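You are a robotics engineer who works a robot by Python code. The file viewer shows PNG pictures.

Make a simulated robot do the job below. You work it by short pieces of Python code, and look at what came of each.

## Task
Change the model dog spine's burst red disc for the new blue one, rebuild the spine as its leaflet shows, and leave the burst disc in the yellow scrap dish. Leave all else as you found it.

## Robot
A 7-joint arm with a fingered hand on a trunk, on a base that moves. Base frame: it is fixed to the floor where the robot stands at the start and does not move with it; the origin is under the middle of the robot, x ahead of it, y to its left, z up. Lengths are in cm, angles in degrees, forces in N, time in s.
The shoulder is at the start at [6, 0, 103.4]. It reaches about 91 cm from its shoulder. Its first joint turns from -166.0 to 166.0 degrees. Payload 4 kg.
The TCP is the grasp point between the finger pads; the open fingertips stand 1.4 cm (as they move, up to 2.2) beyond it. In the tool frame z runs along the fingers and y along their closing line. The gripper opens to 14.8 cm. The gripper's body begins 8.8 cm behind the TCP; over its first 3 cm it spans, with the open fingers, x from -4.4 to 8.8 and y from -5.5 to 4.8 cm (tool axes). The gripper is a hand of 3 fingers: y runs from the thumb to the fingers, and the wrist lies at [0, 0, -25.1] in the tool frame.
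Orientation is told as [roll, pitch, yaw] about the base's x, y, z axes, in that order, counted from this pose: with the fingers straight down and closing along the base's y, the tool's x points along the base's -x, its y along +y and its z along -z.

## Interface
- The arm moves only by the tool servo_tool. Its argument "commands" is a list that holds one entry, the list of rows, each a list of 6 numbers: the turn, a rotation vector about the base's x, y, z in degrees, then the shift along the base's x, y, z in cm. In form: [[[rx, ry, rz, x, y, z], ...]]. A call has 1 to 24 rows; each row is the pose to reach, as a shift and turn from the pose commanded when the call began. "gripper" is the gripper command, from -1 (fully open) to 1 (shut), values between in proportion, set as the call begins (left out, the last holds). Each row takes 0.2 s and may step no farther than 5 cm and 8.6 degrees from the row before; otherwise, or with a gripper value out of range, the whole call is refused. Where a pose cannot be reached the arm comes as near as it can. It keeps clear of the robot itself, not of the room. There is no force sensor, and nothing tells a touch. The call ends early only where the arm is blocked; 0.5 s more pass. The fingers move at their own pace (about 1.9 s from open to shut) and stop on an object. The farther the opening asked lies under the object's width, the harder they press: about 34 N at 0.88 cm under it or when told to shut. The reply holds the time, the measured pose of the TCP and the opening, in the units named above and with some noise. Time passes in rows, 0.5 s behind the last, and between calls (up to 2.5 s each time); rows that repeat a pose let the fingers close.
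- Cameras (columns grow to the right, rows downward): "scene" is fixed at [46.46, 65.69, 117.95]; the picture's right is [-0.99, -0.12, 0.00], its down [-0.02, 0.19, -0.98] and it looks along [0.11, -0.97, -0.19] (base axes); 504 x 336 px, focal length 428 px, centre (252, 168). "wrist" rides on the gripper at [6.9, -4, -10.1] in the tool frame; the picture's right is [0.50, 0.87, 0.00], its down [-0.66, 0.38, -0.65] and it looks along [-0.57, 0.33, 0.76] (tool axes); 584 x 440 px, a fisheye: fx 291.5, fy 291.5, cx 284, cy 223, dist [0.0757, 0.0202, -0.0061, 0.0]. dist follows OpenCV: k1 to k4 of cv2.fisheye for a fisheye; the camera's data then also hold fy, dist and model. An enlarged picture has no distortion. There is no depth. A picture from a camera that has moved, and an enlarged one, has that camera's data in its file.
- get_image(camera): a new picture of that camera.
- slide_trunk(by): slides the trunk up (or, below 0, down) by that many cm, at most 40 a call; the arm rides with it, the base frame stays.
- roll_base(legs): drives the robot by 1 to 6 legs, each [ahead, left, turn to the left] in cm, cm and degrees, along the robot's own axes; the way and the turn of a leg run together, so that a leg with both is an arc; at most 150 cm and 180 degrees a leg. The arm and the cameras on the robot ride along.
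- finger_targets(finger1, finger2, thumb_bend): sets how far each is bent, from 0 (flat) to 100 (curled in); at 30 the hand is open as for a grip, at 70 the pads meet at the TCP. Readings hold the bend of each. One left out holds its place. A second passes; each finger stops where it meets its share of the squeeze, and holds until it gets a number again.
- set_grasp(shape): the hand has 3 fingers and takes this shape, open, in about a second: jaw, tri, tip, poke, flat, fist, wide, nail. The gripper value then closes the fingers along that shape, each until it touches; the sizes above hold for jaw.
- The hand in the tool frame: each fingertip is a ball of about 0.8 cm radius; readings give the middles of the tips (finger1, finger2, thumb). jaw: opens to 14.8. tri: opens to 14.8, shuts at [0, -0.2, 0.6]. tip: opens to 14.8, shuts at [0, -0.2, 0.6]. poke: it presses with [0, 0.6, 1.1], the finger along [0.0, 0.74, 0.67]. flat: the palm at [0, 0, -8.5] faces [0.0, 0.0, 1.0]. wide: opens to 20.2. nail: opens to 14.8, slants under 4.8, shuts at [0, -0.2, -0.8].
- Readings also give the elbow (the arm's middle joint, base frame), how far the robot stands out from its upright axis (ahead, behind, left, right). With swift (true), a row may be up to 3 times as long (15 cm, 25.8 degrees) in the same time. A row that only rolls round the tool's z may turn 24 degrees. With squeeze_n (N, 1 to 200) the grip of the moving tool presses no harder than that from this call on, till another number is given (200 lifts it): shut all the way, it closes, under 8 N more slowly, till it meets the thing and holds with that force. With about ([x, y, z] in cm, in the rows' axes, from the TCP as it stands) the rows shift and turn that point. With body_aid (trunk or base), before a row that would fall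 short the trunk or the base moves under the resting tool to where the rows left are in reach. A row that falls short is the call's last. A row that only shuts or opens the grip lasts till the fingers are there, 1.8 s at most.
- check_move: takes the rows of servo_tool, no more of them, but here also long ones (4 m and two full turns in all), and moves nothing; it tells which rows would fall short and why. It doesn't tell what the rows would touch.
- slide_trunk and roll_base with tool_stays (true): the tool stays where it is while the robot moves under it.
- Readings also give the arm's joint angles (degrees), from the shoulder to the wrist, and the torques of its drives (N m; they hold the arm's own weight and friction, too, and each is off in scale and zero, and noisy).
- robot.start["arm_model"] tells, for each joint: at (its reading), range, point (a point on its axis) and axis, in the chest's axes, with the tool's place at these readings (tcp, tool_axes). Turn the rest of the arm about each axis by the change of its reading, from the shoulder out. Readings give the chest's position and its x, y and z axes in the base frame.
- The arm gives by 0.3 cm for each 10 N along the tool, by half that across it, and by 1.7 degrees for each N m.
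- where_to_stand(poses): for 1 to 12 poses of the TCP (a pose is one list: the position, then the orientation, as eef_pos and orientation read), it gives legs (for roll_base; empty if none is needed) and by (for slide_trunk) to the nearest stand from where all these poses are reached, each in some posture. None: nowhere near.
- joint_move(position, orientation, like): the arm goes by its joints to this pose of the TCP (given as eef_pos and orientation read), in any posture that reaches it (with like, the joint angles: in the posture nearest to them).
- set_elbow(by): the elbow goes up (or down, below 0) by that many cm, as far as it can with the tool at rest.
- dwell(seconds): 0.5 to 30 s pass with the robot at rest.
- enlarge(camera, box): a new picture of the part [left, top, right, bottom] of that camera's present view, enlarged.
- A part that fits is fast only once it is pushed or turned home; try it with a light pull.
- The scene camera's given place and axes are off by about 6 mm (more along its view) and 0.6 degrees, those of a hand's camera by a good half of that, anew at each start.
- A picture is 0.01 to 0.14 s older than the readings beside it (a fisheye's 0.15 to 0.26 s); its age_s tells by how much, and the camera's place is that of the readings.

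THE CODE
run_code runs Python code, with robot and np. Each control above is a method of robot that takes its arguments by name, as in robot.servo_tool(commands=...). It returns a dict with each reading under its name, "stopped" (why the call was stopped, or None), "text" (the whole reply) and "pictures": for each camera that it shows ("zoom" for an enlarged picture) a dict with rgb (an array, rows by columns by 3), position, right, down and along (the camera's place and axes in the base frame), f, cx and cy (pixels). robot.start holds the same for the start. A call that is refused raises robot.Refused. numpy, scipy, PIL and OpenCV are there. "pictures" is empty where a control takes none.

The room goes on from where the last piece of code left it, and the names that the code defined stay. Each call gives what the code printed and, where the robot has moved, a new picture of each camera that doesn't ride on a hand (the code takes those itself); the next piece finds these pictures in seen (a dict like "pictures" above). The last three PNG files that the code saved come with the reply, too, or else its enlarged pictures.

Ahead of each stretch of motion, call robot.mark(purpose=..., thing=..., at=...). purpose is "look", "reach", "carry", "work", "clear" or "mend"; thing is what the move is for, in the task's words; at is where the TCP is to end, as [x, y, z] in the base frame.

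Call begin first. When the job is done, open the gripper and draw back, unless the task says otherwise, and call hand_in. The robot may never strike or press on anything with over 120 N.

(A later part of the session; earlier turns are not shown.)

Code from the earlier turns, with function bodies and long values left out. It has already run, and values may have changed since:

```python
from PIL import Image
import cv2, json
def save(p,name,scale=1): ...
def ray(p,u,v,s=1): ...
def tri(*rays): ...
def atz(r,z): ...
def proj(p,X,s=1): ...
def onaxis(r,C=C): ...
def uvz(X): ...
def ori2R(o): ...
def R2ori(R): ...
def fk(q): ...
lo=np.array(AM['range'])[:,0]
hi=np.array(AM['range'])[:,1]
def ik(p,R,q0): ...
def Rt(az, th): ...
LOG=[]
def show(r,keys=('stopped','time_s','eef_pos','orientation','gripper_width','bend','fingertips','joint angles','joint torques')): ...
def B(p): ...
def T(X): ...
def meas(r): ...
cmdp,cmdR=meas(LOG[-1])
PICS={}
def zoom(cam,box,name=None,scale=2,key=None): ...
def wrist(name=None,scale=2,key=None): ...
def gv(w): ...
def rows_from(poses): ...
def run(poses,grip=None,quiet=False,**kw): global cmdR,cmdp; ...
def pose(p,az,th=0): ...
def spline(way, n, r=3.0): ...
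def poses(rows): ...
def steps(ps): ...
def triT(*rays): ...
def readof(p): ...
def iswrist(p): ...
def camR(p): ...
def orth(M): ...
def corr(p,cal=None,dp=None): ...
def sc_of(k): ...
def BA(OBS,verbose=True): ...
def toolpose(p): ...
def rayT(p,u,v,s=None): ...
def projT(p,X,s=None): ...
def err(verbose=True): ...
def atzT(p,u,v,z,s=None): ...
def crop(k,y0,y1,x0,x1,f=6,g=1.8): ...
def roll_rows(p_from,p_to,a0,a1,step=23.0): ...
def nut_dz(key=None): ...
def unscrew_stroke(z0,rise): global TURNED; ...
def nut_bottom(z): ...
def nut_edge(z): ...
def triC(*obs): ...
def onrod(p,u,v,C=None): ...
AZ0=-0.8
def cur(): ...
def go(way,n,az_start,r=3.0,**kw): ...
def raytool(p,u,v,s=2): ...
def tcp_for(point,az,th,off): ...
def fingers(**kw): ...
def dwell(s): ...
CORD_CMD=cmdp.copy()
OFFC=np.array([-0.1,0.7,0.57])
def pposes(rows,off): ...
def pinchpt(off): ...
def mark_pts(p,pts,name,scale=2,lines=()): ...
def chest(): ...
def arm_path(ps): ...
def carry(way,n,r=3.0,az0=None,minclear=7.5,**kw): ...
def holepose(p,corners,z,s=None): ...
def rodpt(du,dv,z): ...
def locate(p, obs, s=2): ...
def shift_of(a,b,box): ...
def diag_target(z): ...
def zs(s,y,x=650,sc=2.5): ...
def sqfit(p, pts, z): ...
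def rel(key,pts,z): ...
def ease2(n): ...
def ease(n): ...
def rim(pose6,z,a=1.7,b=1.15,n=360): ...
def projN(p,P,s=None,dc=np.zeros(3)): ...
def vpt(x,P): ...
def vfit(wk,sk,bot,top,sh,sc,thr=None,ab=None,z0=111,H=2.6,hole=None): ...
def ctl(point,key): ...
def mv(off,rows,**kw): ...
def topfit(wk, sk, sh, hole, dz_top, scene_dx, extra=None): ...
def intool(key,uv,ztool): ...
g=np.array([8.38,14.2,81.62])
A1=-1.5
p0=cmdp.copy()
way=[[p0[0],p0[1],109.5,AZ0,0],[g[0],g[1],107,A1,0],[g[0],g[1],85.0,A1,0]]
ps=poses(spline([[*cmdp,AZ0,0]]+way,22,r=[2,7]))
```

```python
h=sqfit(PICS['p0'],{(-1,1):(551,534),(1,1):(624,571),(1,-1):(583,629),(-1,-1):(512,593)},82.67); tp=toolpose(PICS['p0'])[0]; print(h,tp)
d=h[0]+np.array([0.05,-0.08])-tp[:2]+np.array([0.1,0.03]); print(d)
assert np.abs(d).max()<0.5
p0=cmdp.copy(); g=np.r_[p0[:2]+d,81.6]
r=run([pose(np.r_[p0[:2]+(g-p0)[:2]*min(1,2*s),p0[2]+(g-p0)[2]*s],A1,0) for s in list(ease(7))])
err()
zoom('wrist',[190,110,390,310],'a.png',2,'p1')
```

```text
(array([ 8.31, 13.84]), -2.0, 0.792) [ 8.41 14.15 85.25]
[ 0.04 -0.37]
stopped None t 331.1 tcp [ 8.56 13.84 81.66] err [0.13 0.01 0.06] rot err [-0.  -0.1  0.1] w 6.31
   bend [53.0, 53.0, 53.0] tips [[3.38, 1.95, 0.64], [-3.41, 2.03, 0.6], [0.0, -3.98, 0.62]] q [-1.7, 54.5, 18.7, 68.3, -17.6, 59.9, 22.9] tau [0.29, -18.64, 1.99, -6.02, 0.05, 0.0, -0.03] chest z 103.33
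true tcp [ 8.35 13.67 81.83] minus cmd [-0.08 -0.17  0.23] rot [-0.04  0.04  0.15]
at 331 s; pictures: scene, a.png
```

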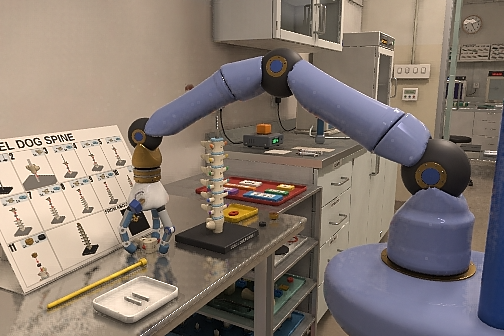

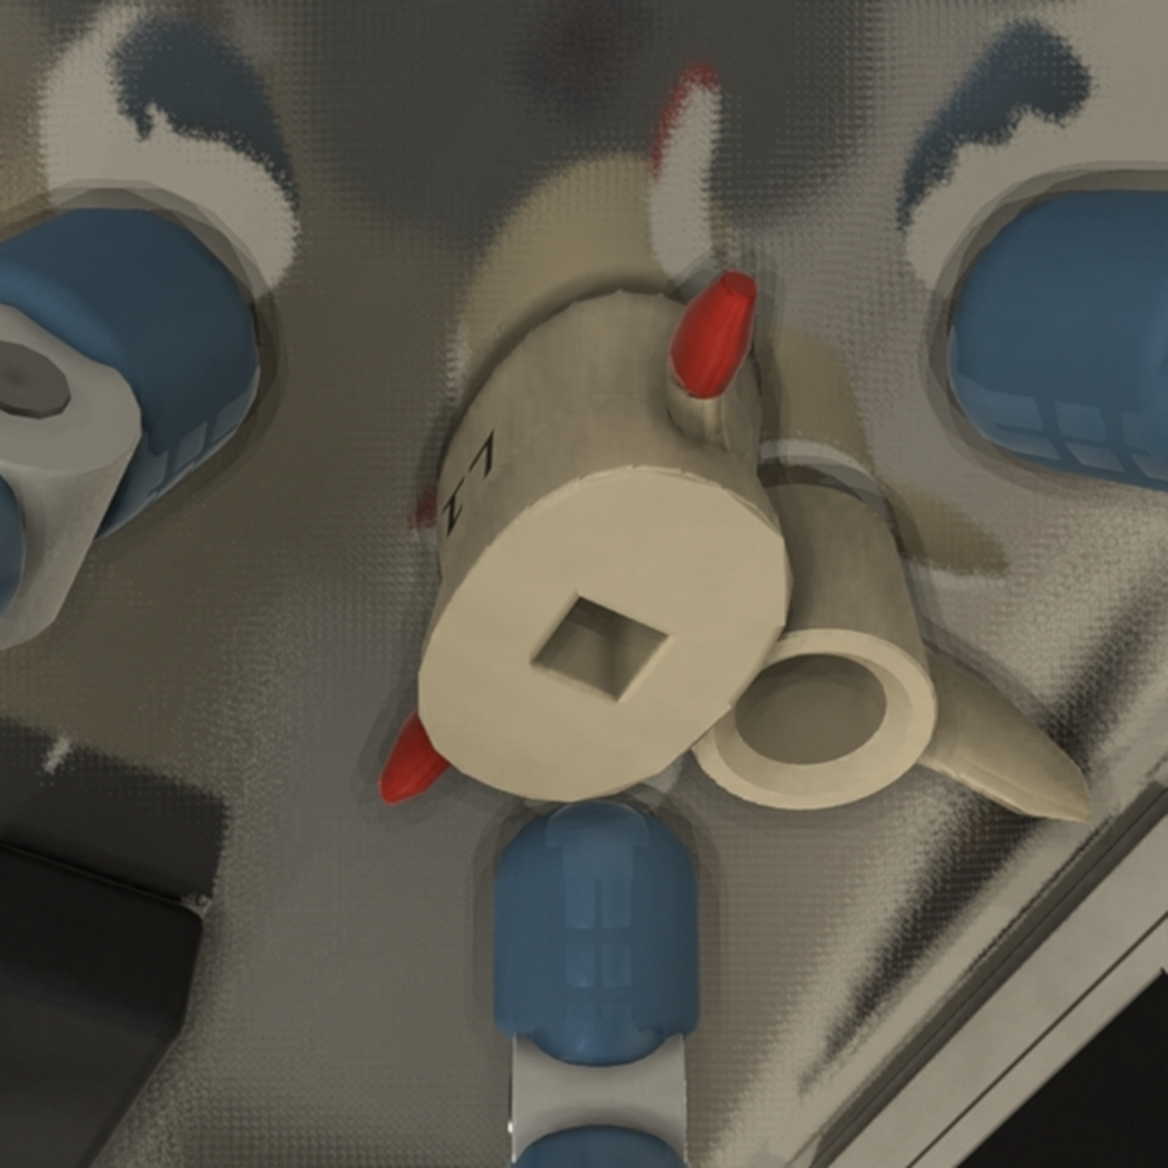

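```python
h=sqfit(PICS['p1'],{(-1,1):(580,595),(1,1):(670,635),(1,-1):(619,702),(-1,-1):(531,661)},82.67); tp=toolpose(PICS['p1'])[0]; print(h,tp,h[0]-tp[:2])
g=cmdp+[-0.08,0.26,-0.03]
r=run([pose(g,A1,0)]*2+[pose(g,A1,0)]*6,grip=1,squeeze_n=7.5)
zoom('wrist',[190,110,390,310],'a.png',2,'p2')
```

```text
(array([ 8.18, 13.94]), -1.4, 0.781) [ 8.35 13.67 81.83] [-0.17  0.27]
stopped None t 333.2 tcp [ 8.48 14.08 81.7 ] err [ 0.14 -0.02  0.13] rot err [-0.  -0.1  0.1] w 2.58
   bend [63.0, 64.0, 63.0] tips [[1.8, 0.97, 0.69], [-1.54, 1.03, 0.47], [-0.03, -2.03, 0.54]] q [-1.9, 54.5, 18.7, 68.3, -17.6, 59.9, 23.2] tau [0.37, -18.58, 2.0, -5.87, 0.07, -0.06, -0.01] chest z 103.33
at 333 s; pictures: scene, a.png
```

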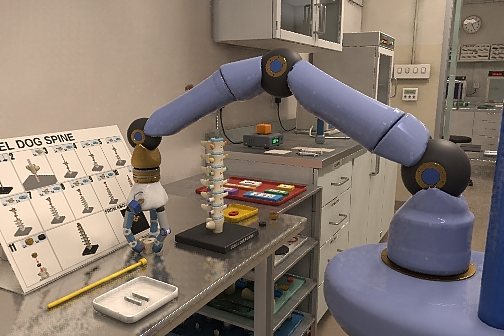

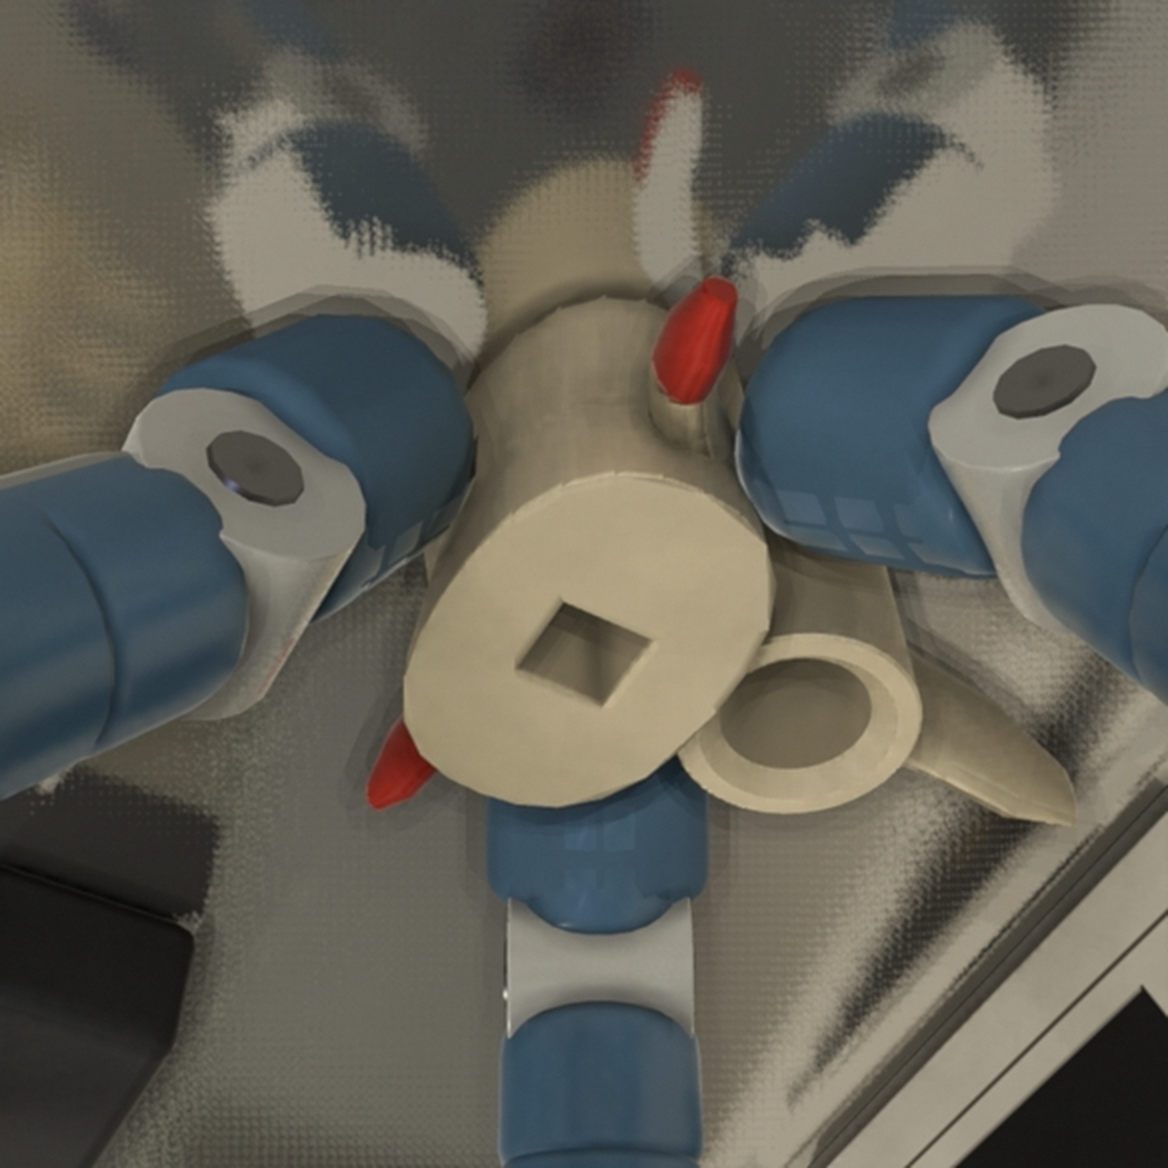

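```python
ht=intool('p2',(584,653),-0.92); print(ht)
t=np.array([-0.17,-0.63])-np.array([ht[1]+0.02,ht[0]+0.03]); print(t)
robot.mark(purpose='carry',thing='vertebra L1',at=B([t[0],t[1],106.8]).tolist())
p0=cmdp.copy()
r=carry([[p0[0],p0[1],115.3,A1,0],[t[0],t[1],115.0,AZ0,0],[t[0],t[1],112.2,AZ0,0]],24,r=[8,2],minclear=3)
err()
zoom('wrist',[215,110,375,270],'b.png',2,'p3')
zoom('scene',[190,88,242,123],'c.png',2.5,'p3s')
```

```text
[ 0.23 -0.3  -0.92]
[ 0.11 -0.89]
steps (np.float64(2.64), np.float64(0.11)) clear 10.8 q end [ 9. 24. 10. 64. -4. 92. -0.] would fall short: row 13, 14, 15 (row 13: joint 6 at its end (1 is at the shoulder); short by 1.0 cm and 0.0 degrees; another posture of the arm reaches the last pose; with body_aid the robot looks for a place from which the rows are in reach)
Traceback (most recent call last):
  File "code144", line 5, in <module>
    r=carry([[p0[0],p0[1],115.3,A1,0],[t[0],t[1],115.0,AZ0,0],[t[0],t[1],112.2,AZ0,0]],24,r=[8,2],minclear=3)
  File "code59", line 23, in carry
    assert st[0]<=5 and st[1]<=8.6 and cl>=minclear and 'every row' in cm
           ^^^^^^^^^^^^^^^^^^^^^^^^^^^^^^^^^^^^^^^^^^^^^^^^^^^^^^^^^^^^^^
AssertionError
at 333 s; pictures: scene
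```

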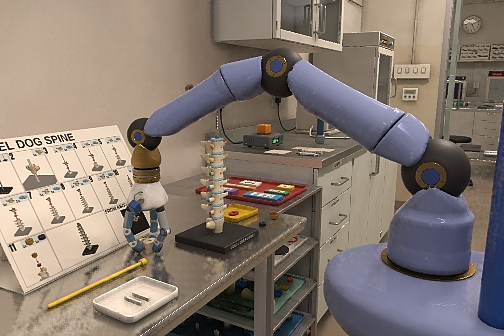

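```python
r=carry([[p0[0],p0[1],92,A1,0],[3,10,114.3,AZ0,0],[t[0],t[1],114.3,AZ0,0],[t[0],t[1],112.2,AZ0,0]],24,r=[5,5,1.8],minclear=3)
err()
zoom('wrist',[215,110,375,270],'b.png',2,'p3')
zoom('scene',[190,88,242,123],'c.png',2.5,'p3s')
```

```text
steps (np.float64(2.38), np.float64(0.07)) clear 10.8 q end [16. 25. 21. 64. -9. 92.  3.] every row is in reach
stopped None t 338.1 tcp [  0.06  -0.93 112.5 ] err [-0.05 -0.04  0.3 ] rot err [-0.1  0.   0.1] w 2.7
   bend [64.0, 64.0, 62.0] tips [[1.79, 1.04, 0.41], [-1.61, 0.94, 0.5], [0.0, -2.01, 0.54]] q [16.0, 24.9, 20.6, 63.9, -8.7, 92.7, 3.0] tau [0.18, -13.68, 1.2, -6.79, 0.02, -0.01, -0.02] chest z 103.32
true tcp [  0.04  -1.11 112.45] minus cmd [-0.07 -0.21  0.25] rot [-0.03  0.19 -0.05]
at 338 s; pictures: scene, b.png, c.png
```

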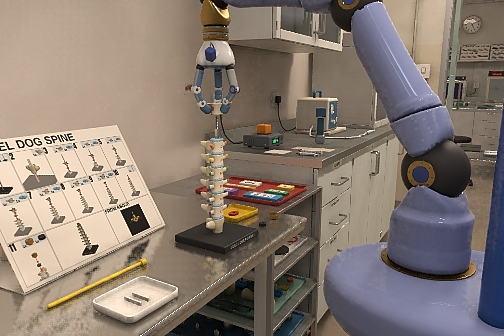

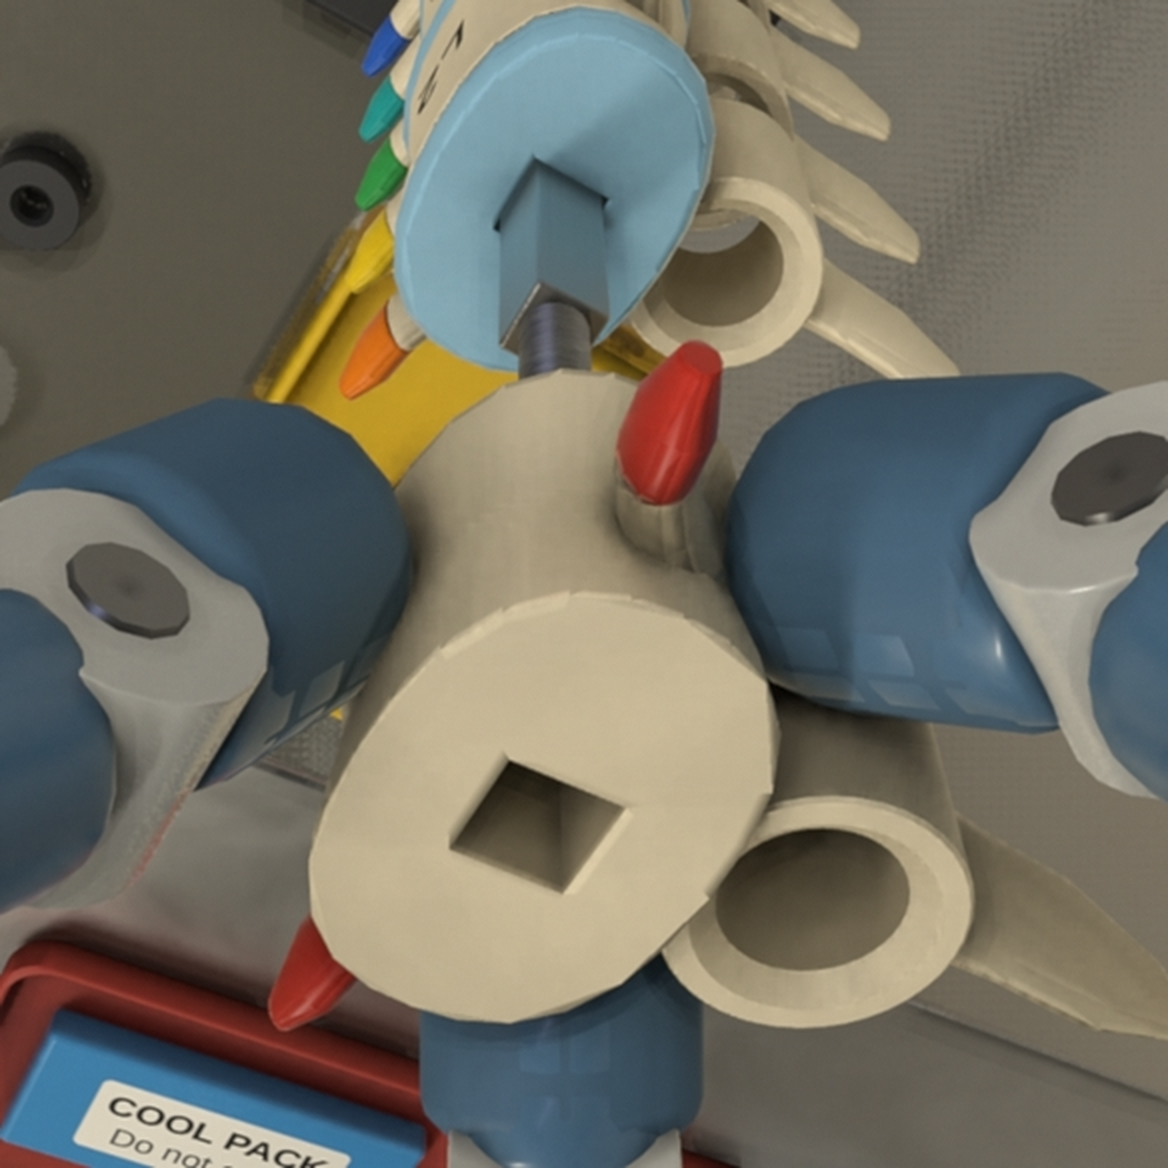

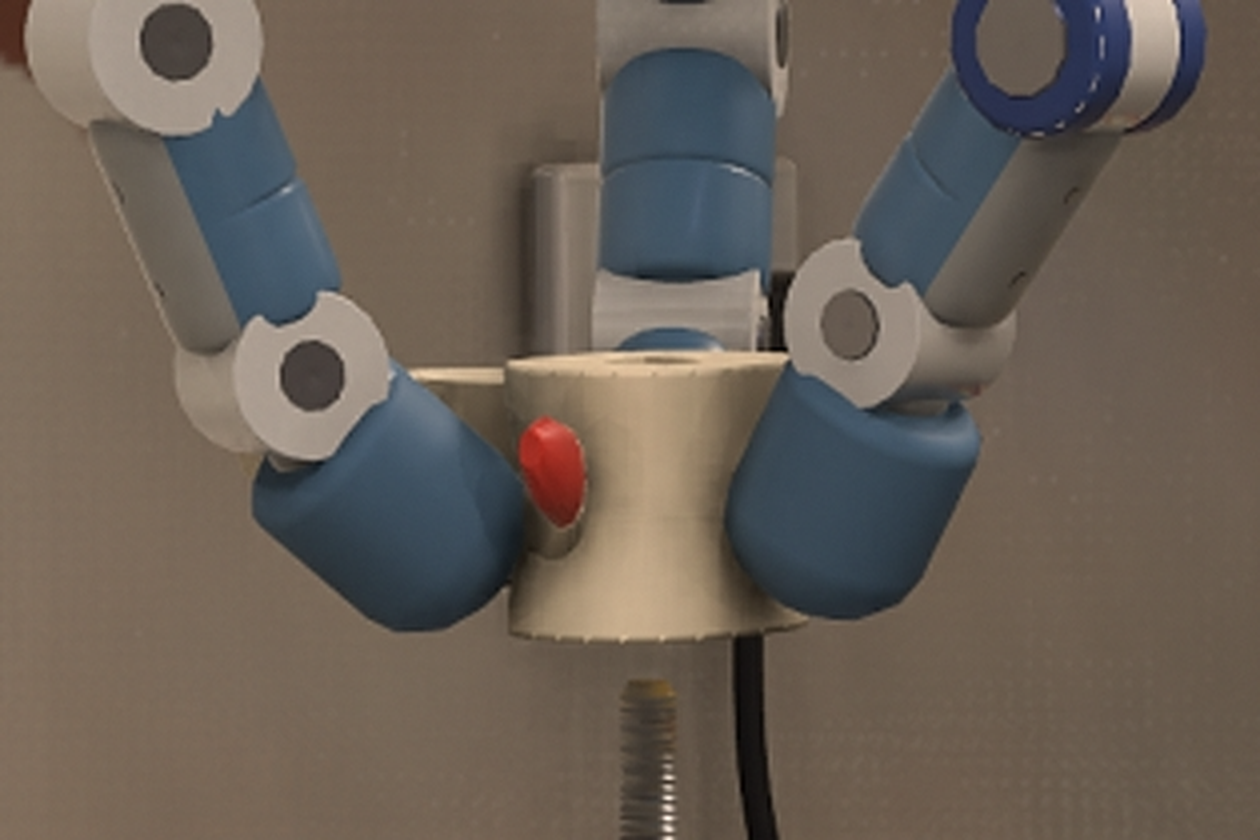

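```python
y=topfit('p3','p3s',{(-1,1):(541,282),(1,1):(609,318),(-1,-1):(501,344)},{(-1,1):(508,755),(1,1):(631,806),(1,-1):(568,896),(-1,-1):(447,847)},(680-361)/104,(655-648)/104,extra=(105.2,{(-1,1):(535,156),(1,1):(608,198),(-1,-1):(494,227)}))
p0=cmdp.copy()
r=run([pose(p0+[a,c,b],AZ0,0) for a,c,b in [(0.04,0.03,-0.12),(0.08,0.05,-0.28),(0.08,0.05,-0.35),(0.08,0.05,-0.36)]])
err()
zoom('wrist',[215,110,375,270],'b.png',2,'p4')
zoom('scene',[190,88,242,123],'c.png',2.5,'p4s')
```

```text
hole - rod [-0.11 -0.14] yaw 1.6 dc [ 0.11 -0.22 -0.22] rms 1.19 scene res 0.103 sd [0.02 0.03 0.69]
stopped None t 339.3 tcp [  0.13  -0.9  112.  ] err [-0.06 -0.05  0.16] rot err [-0.1 -0.1  0.1] w 2.65
   bend [64.0, 64.0, 63.0] tips [[1.79, 1.04, 0.41], [-1.63, 0.81, 0.57], [0.0, -2.01, 0.54]] q [16.0, 24.7, 20.6, 64.9, -8.6, 91.8, 3.2] tau [0.38, -14.0, 1.25, -6.42, 0.06, 0.02, -0.03] chest z 103.32
true tcp [  0.13  -1.06 112.04] minus cmd [-0.05 -0.22  0.2 ] rot [-0.07  0.   -0.14]
at 339 s; pictures: scene, b.png, c.png
```

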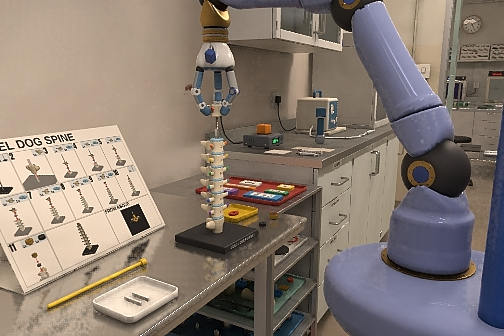

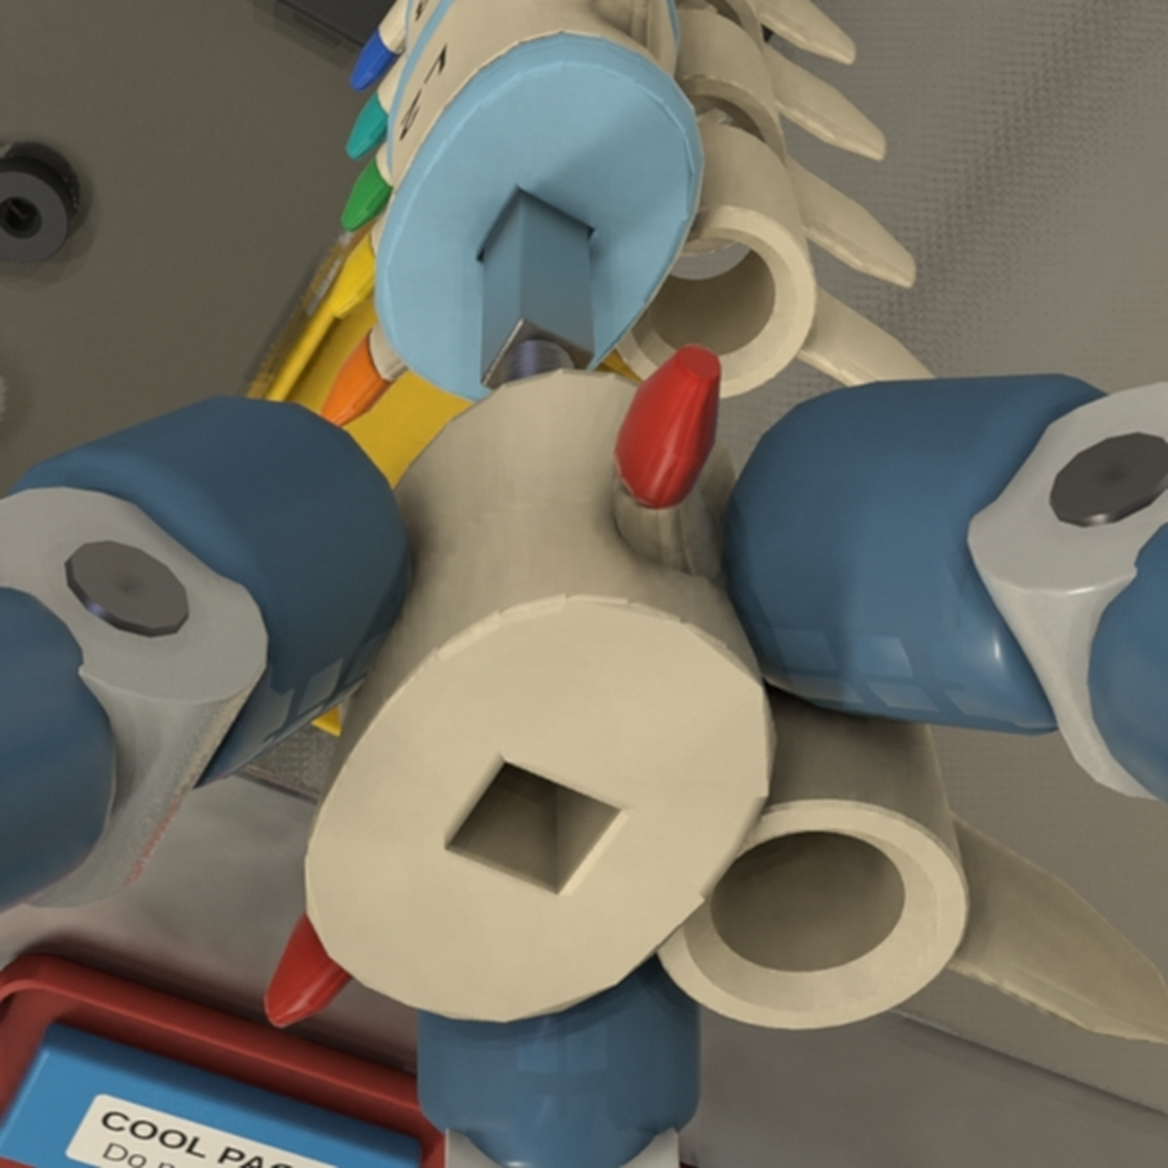

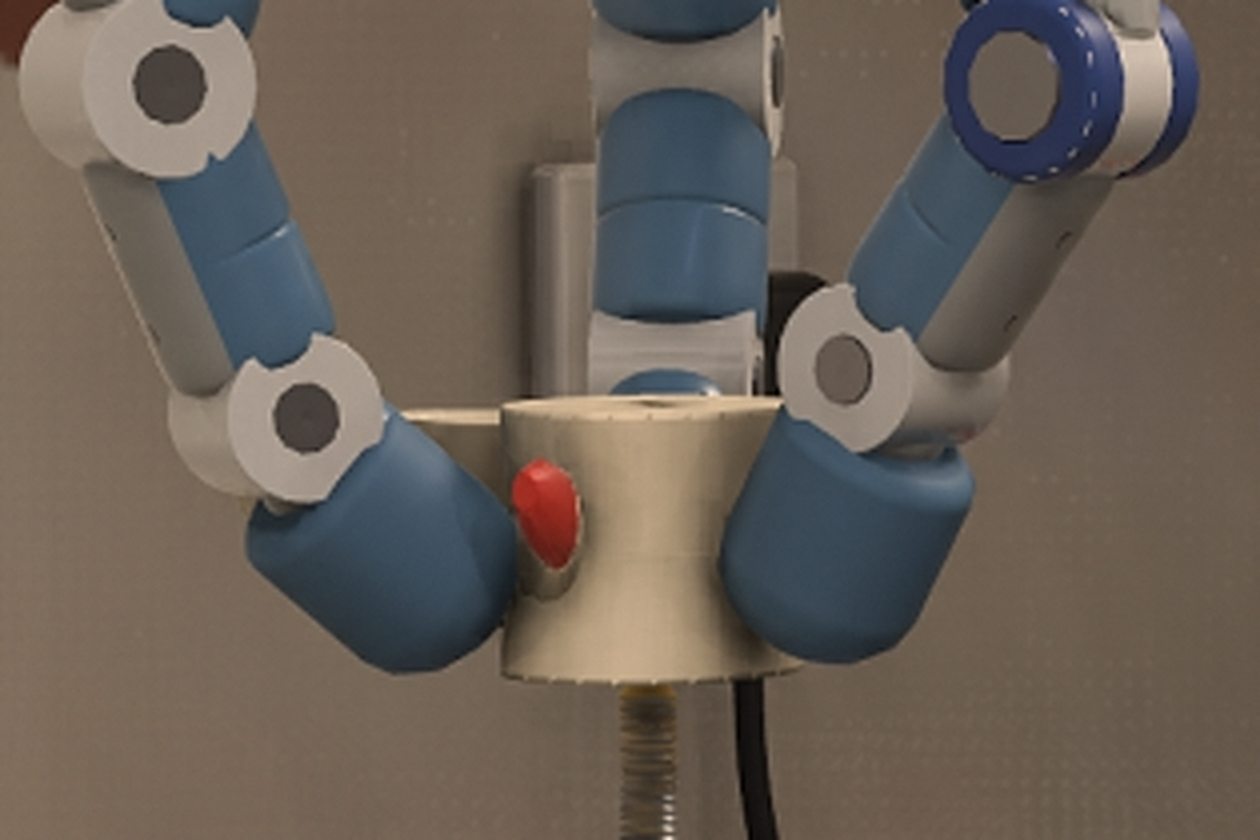

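```python
y=topfit('p4','p4s',{(-1,1):(524,320),(1,1):(594,357),(-1,-1):(482,383)},{(-1,1):(504,757),(1,1):(627,809),(1,-1):(561,898),(-1,-1):(441,847)},(680-404)/104,(650-648)/104,extra=(105.2,{(-1,1):(519,186),(1,1):(594,229),(-1,-1):(476,259)}))
assert np.abs(y[3:5]).max()<0.16
p0=cmdp.copy(); d=-0.6*y[3:5]
r=run([pose(p0+[d[0],d[1],b],AZ0-0.8,0) for b in (-0.05,-0.25,-0.6,-1.1,-1.7,-2.2,-2.55,-2.75,-2.84,-2.85)])
err()
zoom('wrist',[215,110,375,270],'b.png',2,'p5')
zoom('scene',[190,98,242,133],'c.png',2.5,'p5s')
```

```text
hole - rod [-0.1   0.02] yaw 0.4 dc [ 0.07 -0.11 -0.26] rms 0.92 scene res 0.049 sd [0.02 0.02 0.68]
stopped None t 341.6 tcp [  0.17  -0.85 109.19] err [-0.07  0.01  0.2 ] rot err [-0.1  0.   0.4] w 2.66
   bend [64.0, 64.0, 63.0] tips [[1.79, 1.04, 0.41], [-1.73, 0.9, 0.55], [0.0, -2.01, 0.54]] q [16.3, 24.5, 20.2, 70.4, -8.4, 86.5, 3.8] tau [0.38, -14.01, 1.25, -6.62, 0.05, 0.03, -0.05] chest z 103.32
true tcp [  0.22  -1.1  109.17] minus cmd [-0.03 -0.24  0.18] rot [-0.19  0.12  0.31]
at 342 s; pictures: scene, b.png, c.png
```

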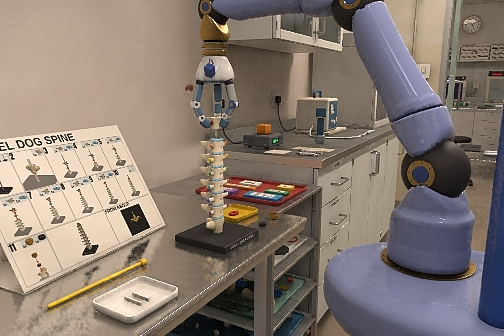

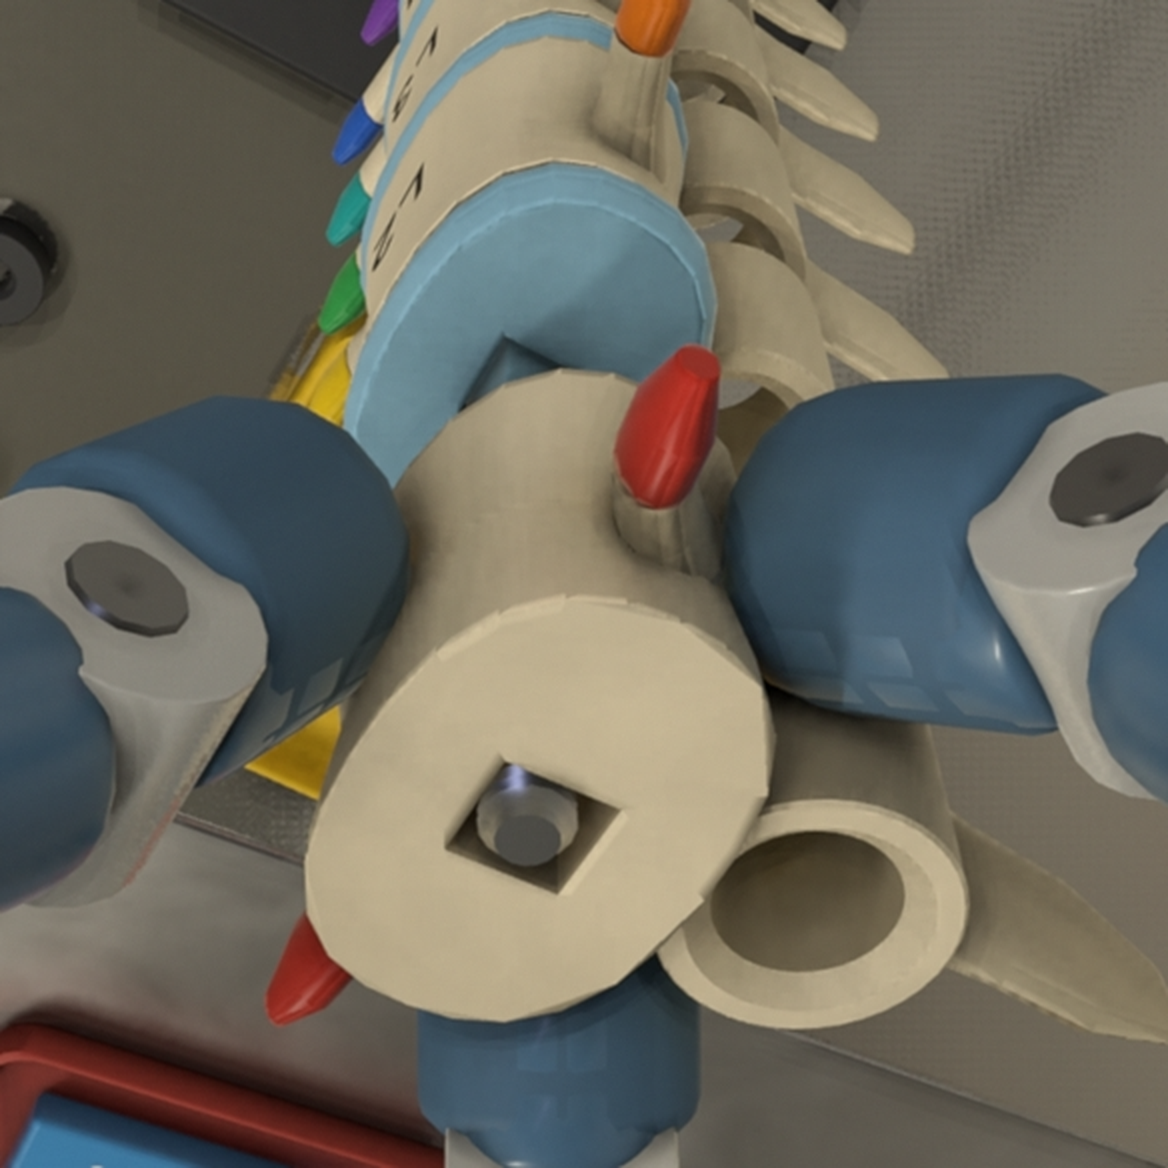

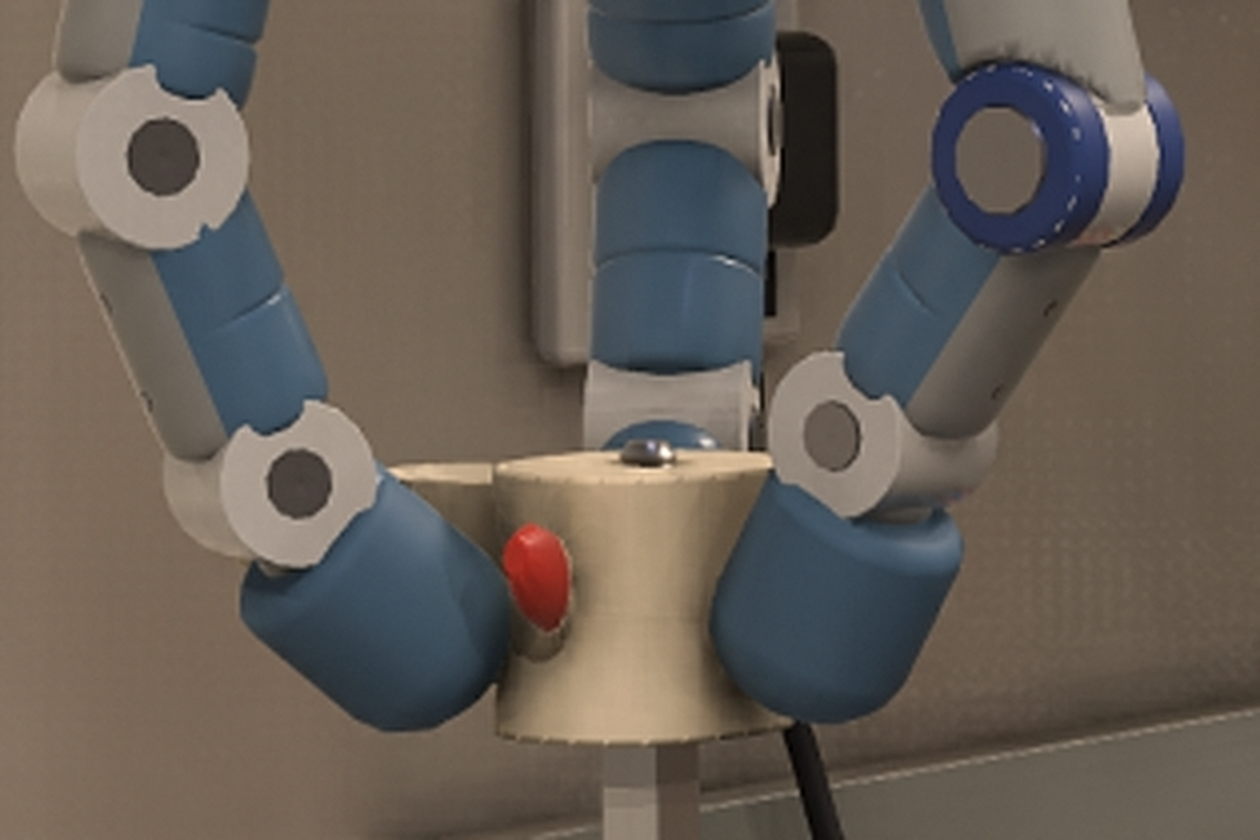

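```python
p0=cmdp.copy()
r=run([pose(p0+[-0.04,0,b],AZ0-0.8,0) for b in (-0.04,-0.18,-0.42,-0.8,-1.3,-1.8,-2.1,-2.27,-2.31)])
err()
zoom('wrist',[215,110,375,270],'b.png',2,'p6')
zoom('scene',[190,106,242,141],'c.png',2.5,'p6s')
```

```text
stopped None t 343.7 tcp [  0.2   -0.86 106.82] err [-0.   -0.01  0.14] rot err [-0.1  0.   0.4] w 2.64
   bend [64.0, 64.0, 62.0] tips [[1.85, 0.8, 0.48], [-1.57, 0.91, 0.58], [0.0, -2.01, 0.54]] q [18.4, 24.6, 22.6, 74.8, -9.4, 82.5, 4.7] tau [0.32, -13.22, 1.31, -6.29, 0.02, -0.07, 0.01] chest z 103.32
true tcp [  0.21  -1.18 106.85] minus cmd [ 0.   -0.33  0.17] rot [-0.19  0.03  0.31]
at 344 s; pictures: scene, b.png, c.png
```

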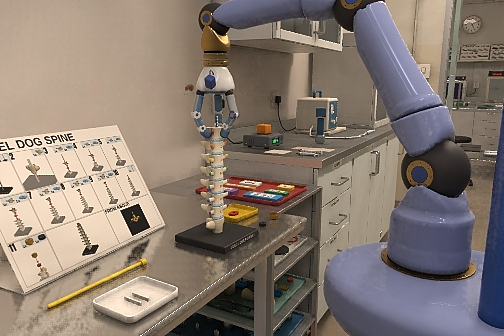

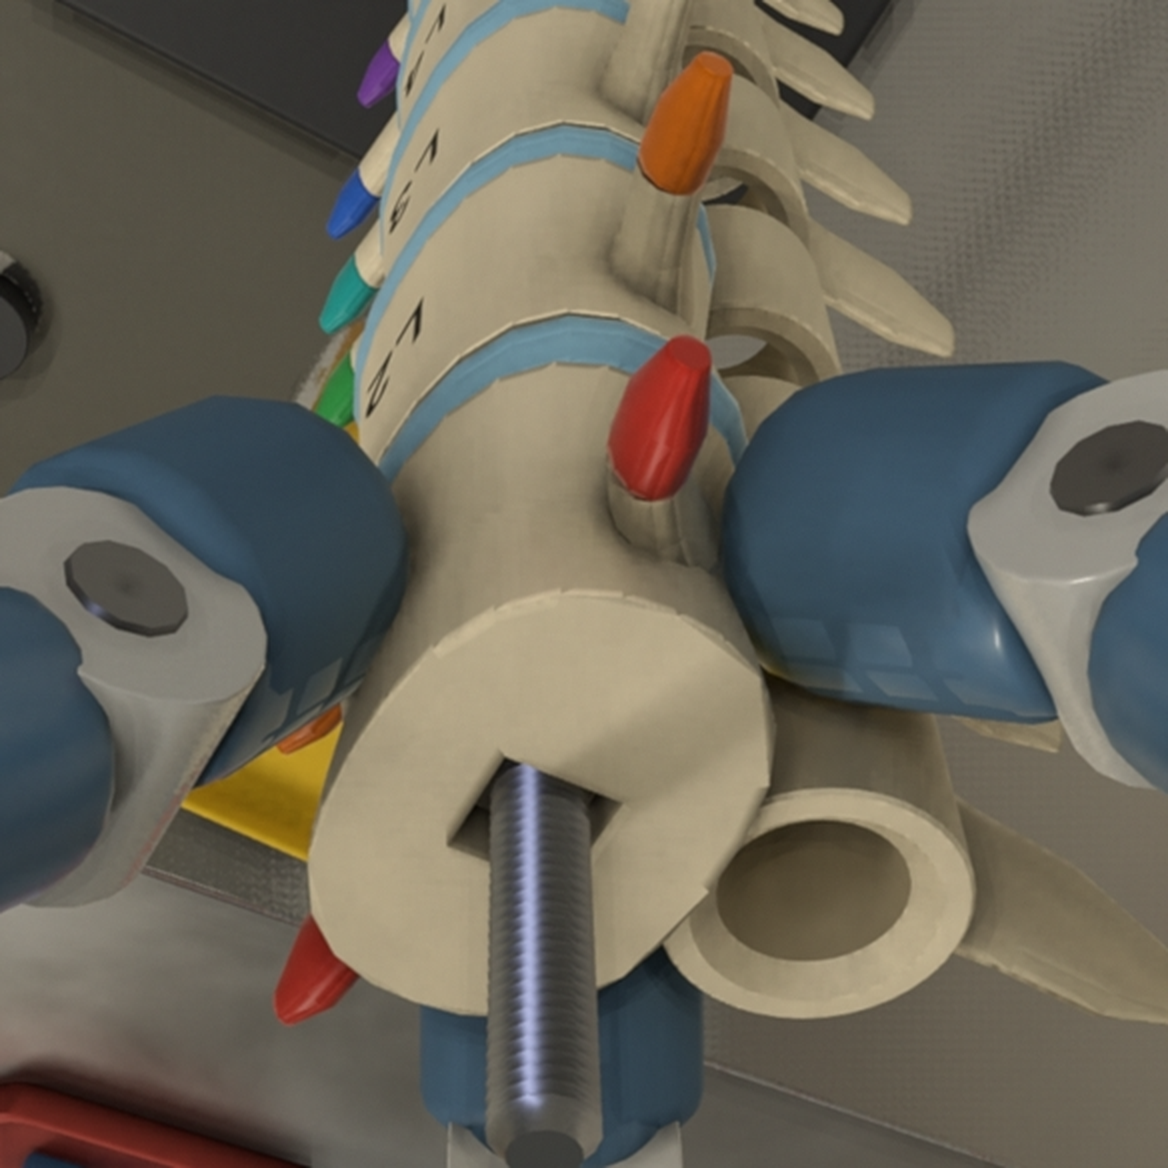

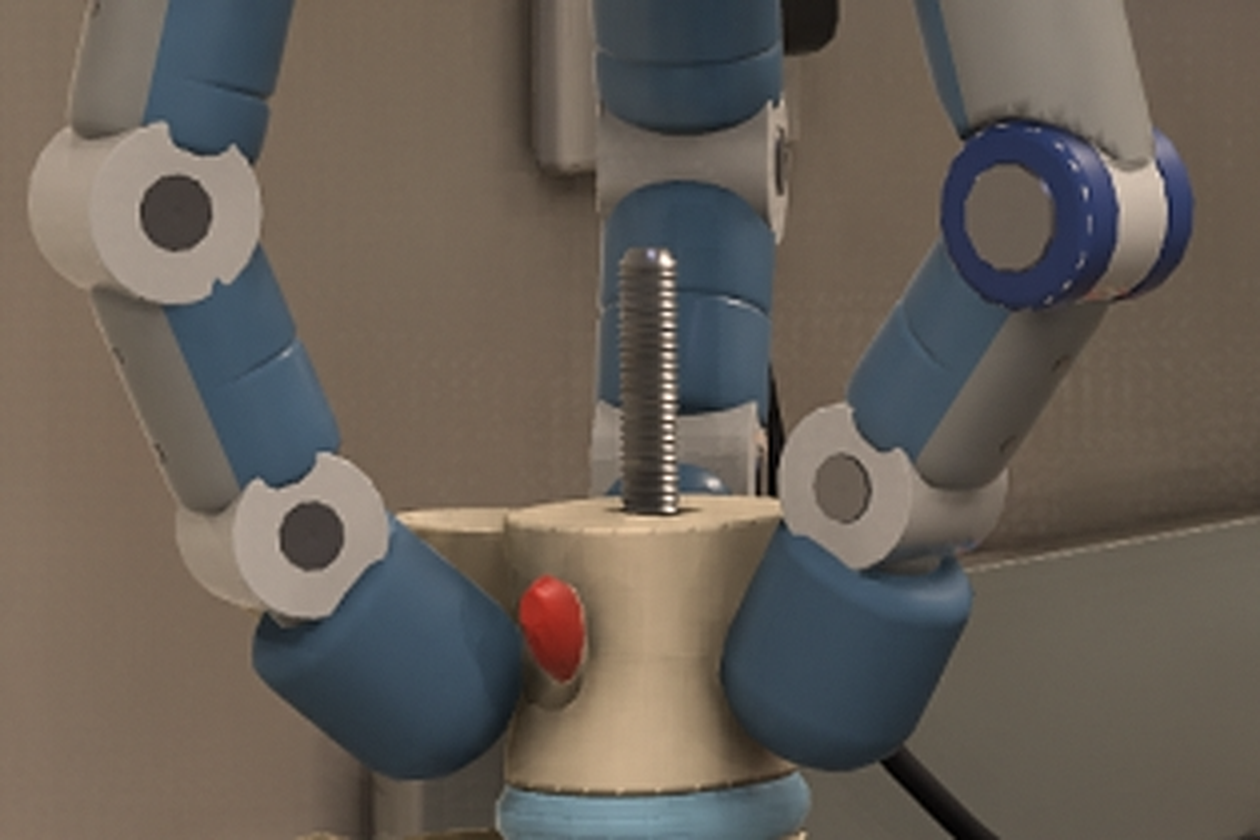

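```python
print(OFFC,CORD_CMD)
for i,r_ in enumerate(LOG):
    b=r_['bend']
    if abs(b[0]-b[2])>15 and r_['time_s']<150: print(i,r_['time_s'],b,r_['fingertips'],r_.get('cmd',[None])[0],r_['joint angles'])
for k in sorted([k for k in PICS if k[0]=='w' and k[1].isdigit()],key=lambda k:PICS[k].get('read',0)):
    if 'read' in PICS[k]: print(k,PICS[k]['read'],end='; ')
print(lo,hi)
zoom('scene',[35,245,165,320],'c.png',2.5,'cord_s')
```

```text
[-0.1   0.7   0.57] [  0.87  -0.64 108.05]
37 107.0 [56.0, 56.0, 33.0] [[2.78, 1.62, 1.03], [-2.68, 1.63, 0.92], [0.0, -8.23, 0.6]] [  0.99  -0.64 107.95] [38.7, -5.4, 32.5, 124.4, 31.4, 12.0, -32.4]
38 107.7 [59.0, 59.0, 33.0] [[2.28, 1.4, 0.83], [-2.3, 1.3, 0.81], [0.0, -8.23, 0.6]] [  0.87  -0.64 108.05] [38.8, -5.7, 32.7, 124.4, 31.2, 12.1, -32.1]
39 109.0 [66.0, 65.0, 33.0] [[1.35, 0.76, 0.65], [-1.51, 0.74, 0.58], [0.0, -8.23, 0.6]] [  0.87  -0.64 108.05] [38.8, -5.7, 32.7, 124.4, 31.2, 12.1, -32.1]
40 109.5 [66.0, 65.0, 33.0] [[1.28, 0.71, 0.57], [-1.51, 0.74, 0.58], [0.0, -8.23, 0.6]] [  0.87  -0.64 108.05] [38.7, -5.7, 32.7, 124.4, 31.3, 12.1, -32.1]
41 111.2 [66.0, 65.0, 33.0] [[1.28, 0.71, 0.57], [-1.51, 0.74, 0.58], [0.0, -8.23, 0.6]] [  0.87  -0.64 112.05] [41.3, -8.7, 33.4, 119.2, 26.8, 20.0, -26.7]
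42 114.8 [66.0, 65.0, 33.0] [[1.3, 0.62, 0.55], [-1.51, 0.74, 0.58], [0.0, -8.23, 0.6]] [  0.99  -0.64 134.55] [48.2, -5.2, 39.1, 75.5, 10.2, 59.1, -8.4]
43 119.9 [67.0, 65.0, 33.0] [[1.3, 0.62, 0.55], [-1.52, 0.67, 0.65], [0.0, -8.23, 0.6]] [  3.2   28.06 104.21] [2.7, 50.2, 59.3, 52.2, -30.0, 88.1, 120.0]
44 125.2 [68.0, 67.0, 33.0] [[0.97, 0.6, 0.48], [-1.27, 0.7, 0.68], [0.0, -8.23, 0.6]] [ 3.9  26.99 82.96] [11.5, 60.1, 52.8, 78.6, -34.2, 52.9, 129.7]
w1a 0; w1b 0; w1c 0; w1d 0; w2 1; w2a 1; w2b 1; w3 2; w3a 2; w3b 2; w3c 2; w3d 2; w4a 3; w5a 4; w6a 5; w7a 6; w8a 7; w9a 9; w10a 10; w11a 12; w13a 17; w14a 19; w15a 20; w16a 21; w17a 22; w18a 23; w20a 25; w21a 26; w22a 27; w23a 28; w24a 29; w25a 31; w27a 33; w28a 34; w29a 36; w30a 37; w31a 40; w32a 41; w33 42; w34 43; w34a 43; w34b 43; w34d 43; w35 44; w35a 44; w36a 45; w37a 46; w38a 48; w39a 49; w40a 50; w42a 52; w43a 53; w44a 55; w45a 56; w46a 57; w48a 59; w49a 63; w50a 65; w51a 66; w53a 68; w54a 69; w55a 70; w56a 71; w57a 72; [-164.  -84. -147.    2. -164. -115. -172.] [164. 118. 147. 147. 164. 115. 172.]
at 344 s; pictures: c.png
```

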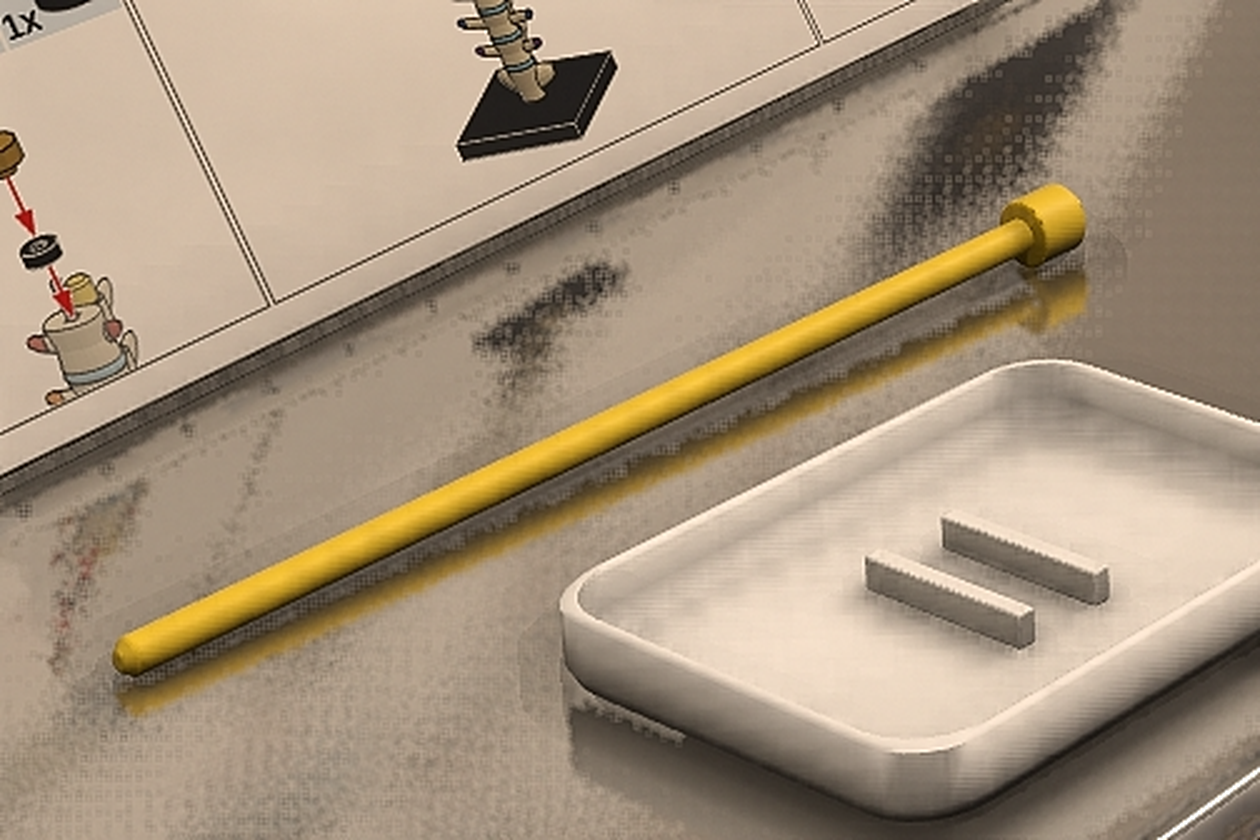

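```python
ims=[]
for k in ['w31a','w32a','w33','w34a','w35a','w36a']:
    im=PICS[k]['rgb']; ims.append(cv2.resize(im,(584,584)) if im.shape[0]!=584 else im)
Image.fromarray(np.vstack([np.hstack(ims[:3]),np.hstack(ims[3:])])).save('a.png')
ims=[PICS[k]['rgb'] for k in ['s31a','s32a','s33a','s34a']]
print([i.shape for i in ims])
Image.fromarray(np.vstack([np.hstack([cv2.resize(i,(756,504)) for i in ims[:2]]),np.hstack([cv2.resize(i,(756,504)) for i in ims[2:]])])).save('b.png')
s=PICS['cord_s']; print(atzT(s,1046,222,80.82),atzT(s,127,655,80.45))
```

```text
[(336, 504, 3), (336, 504, 3), (336, 504, 3), (336, 504, 3)]
[ 3.94 20.69 80.82] [ 4.68 42.07 80.45]
at 344 s; pictures: a.png, b.png
```

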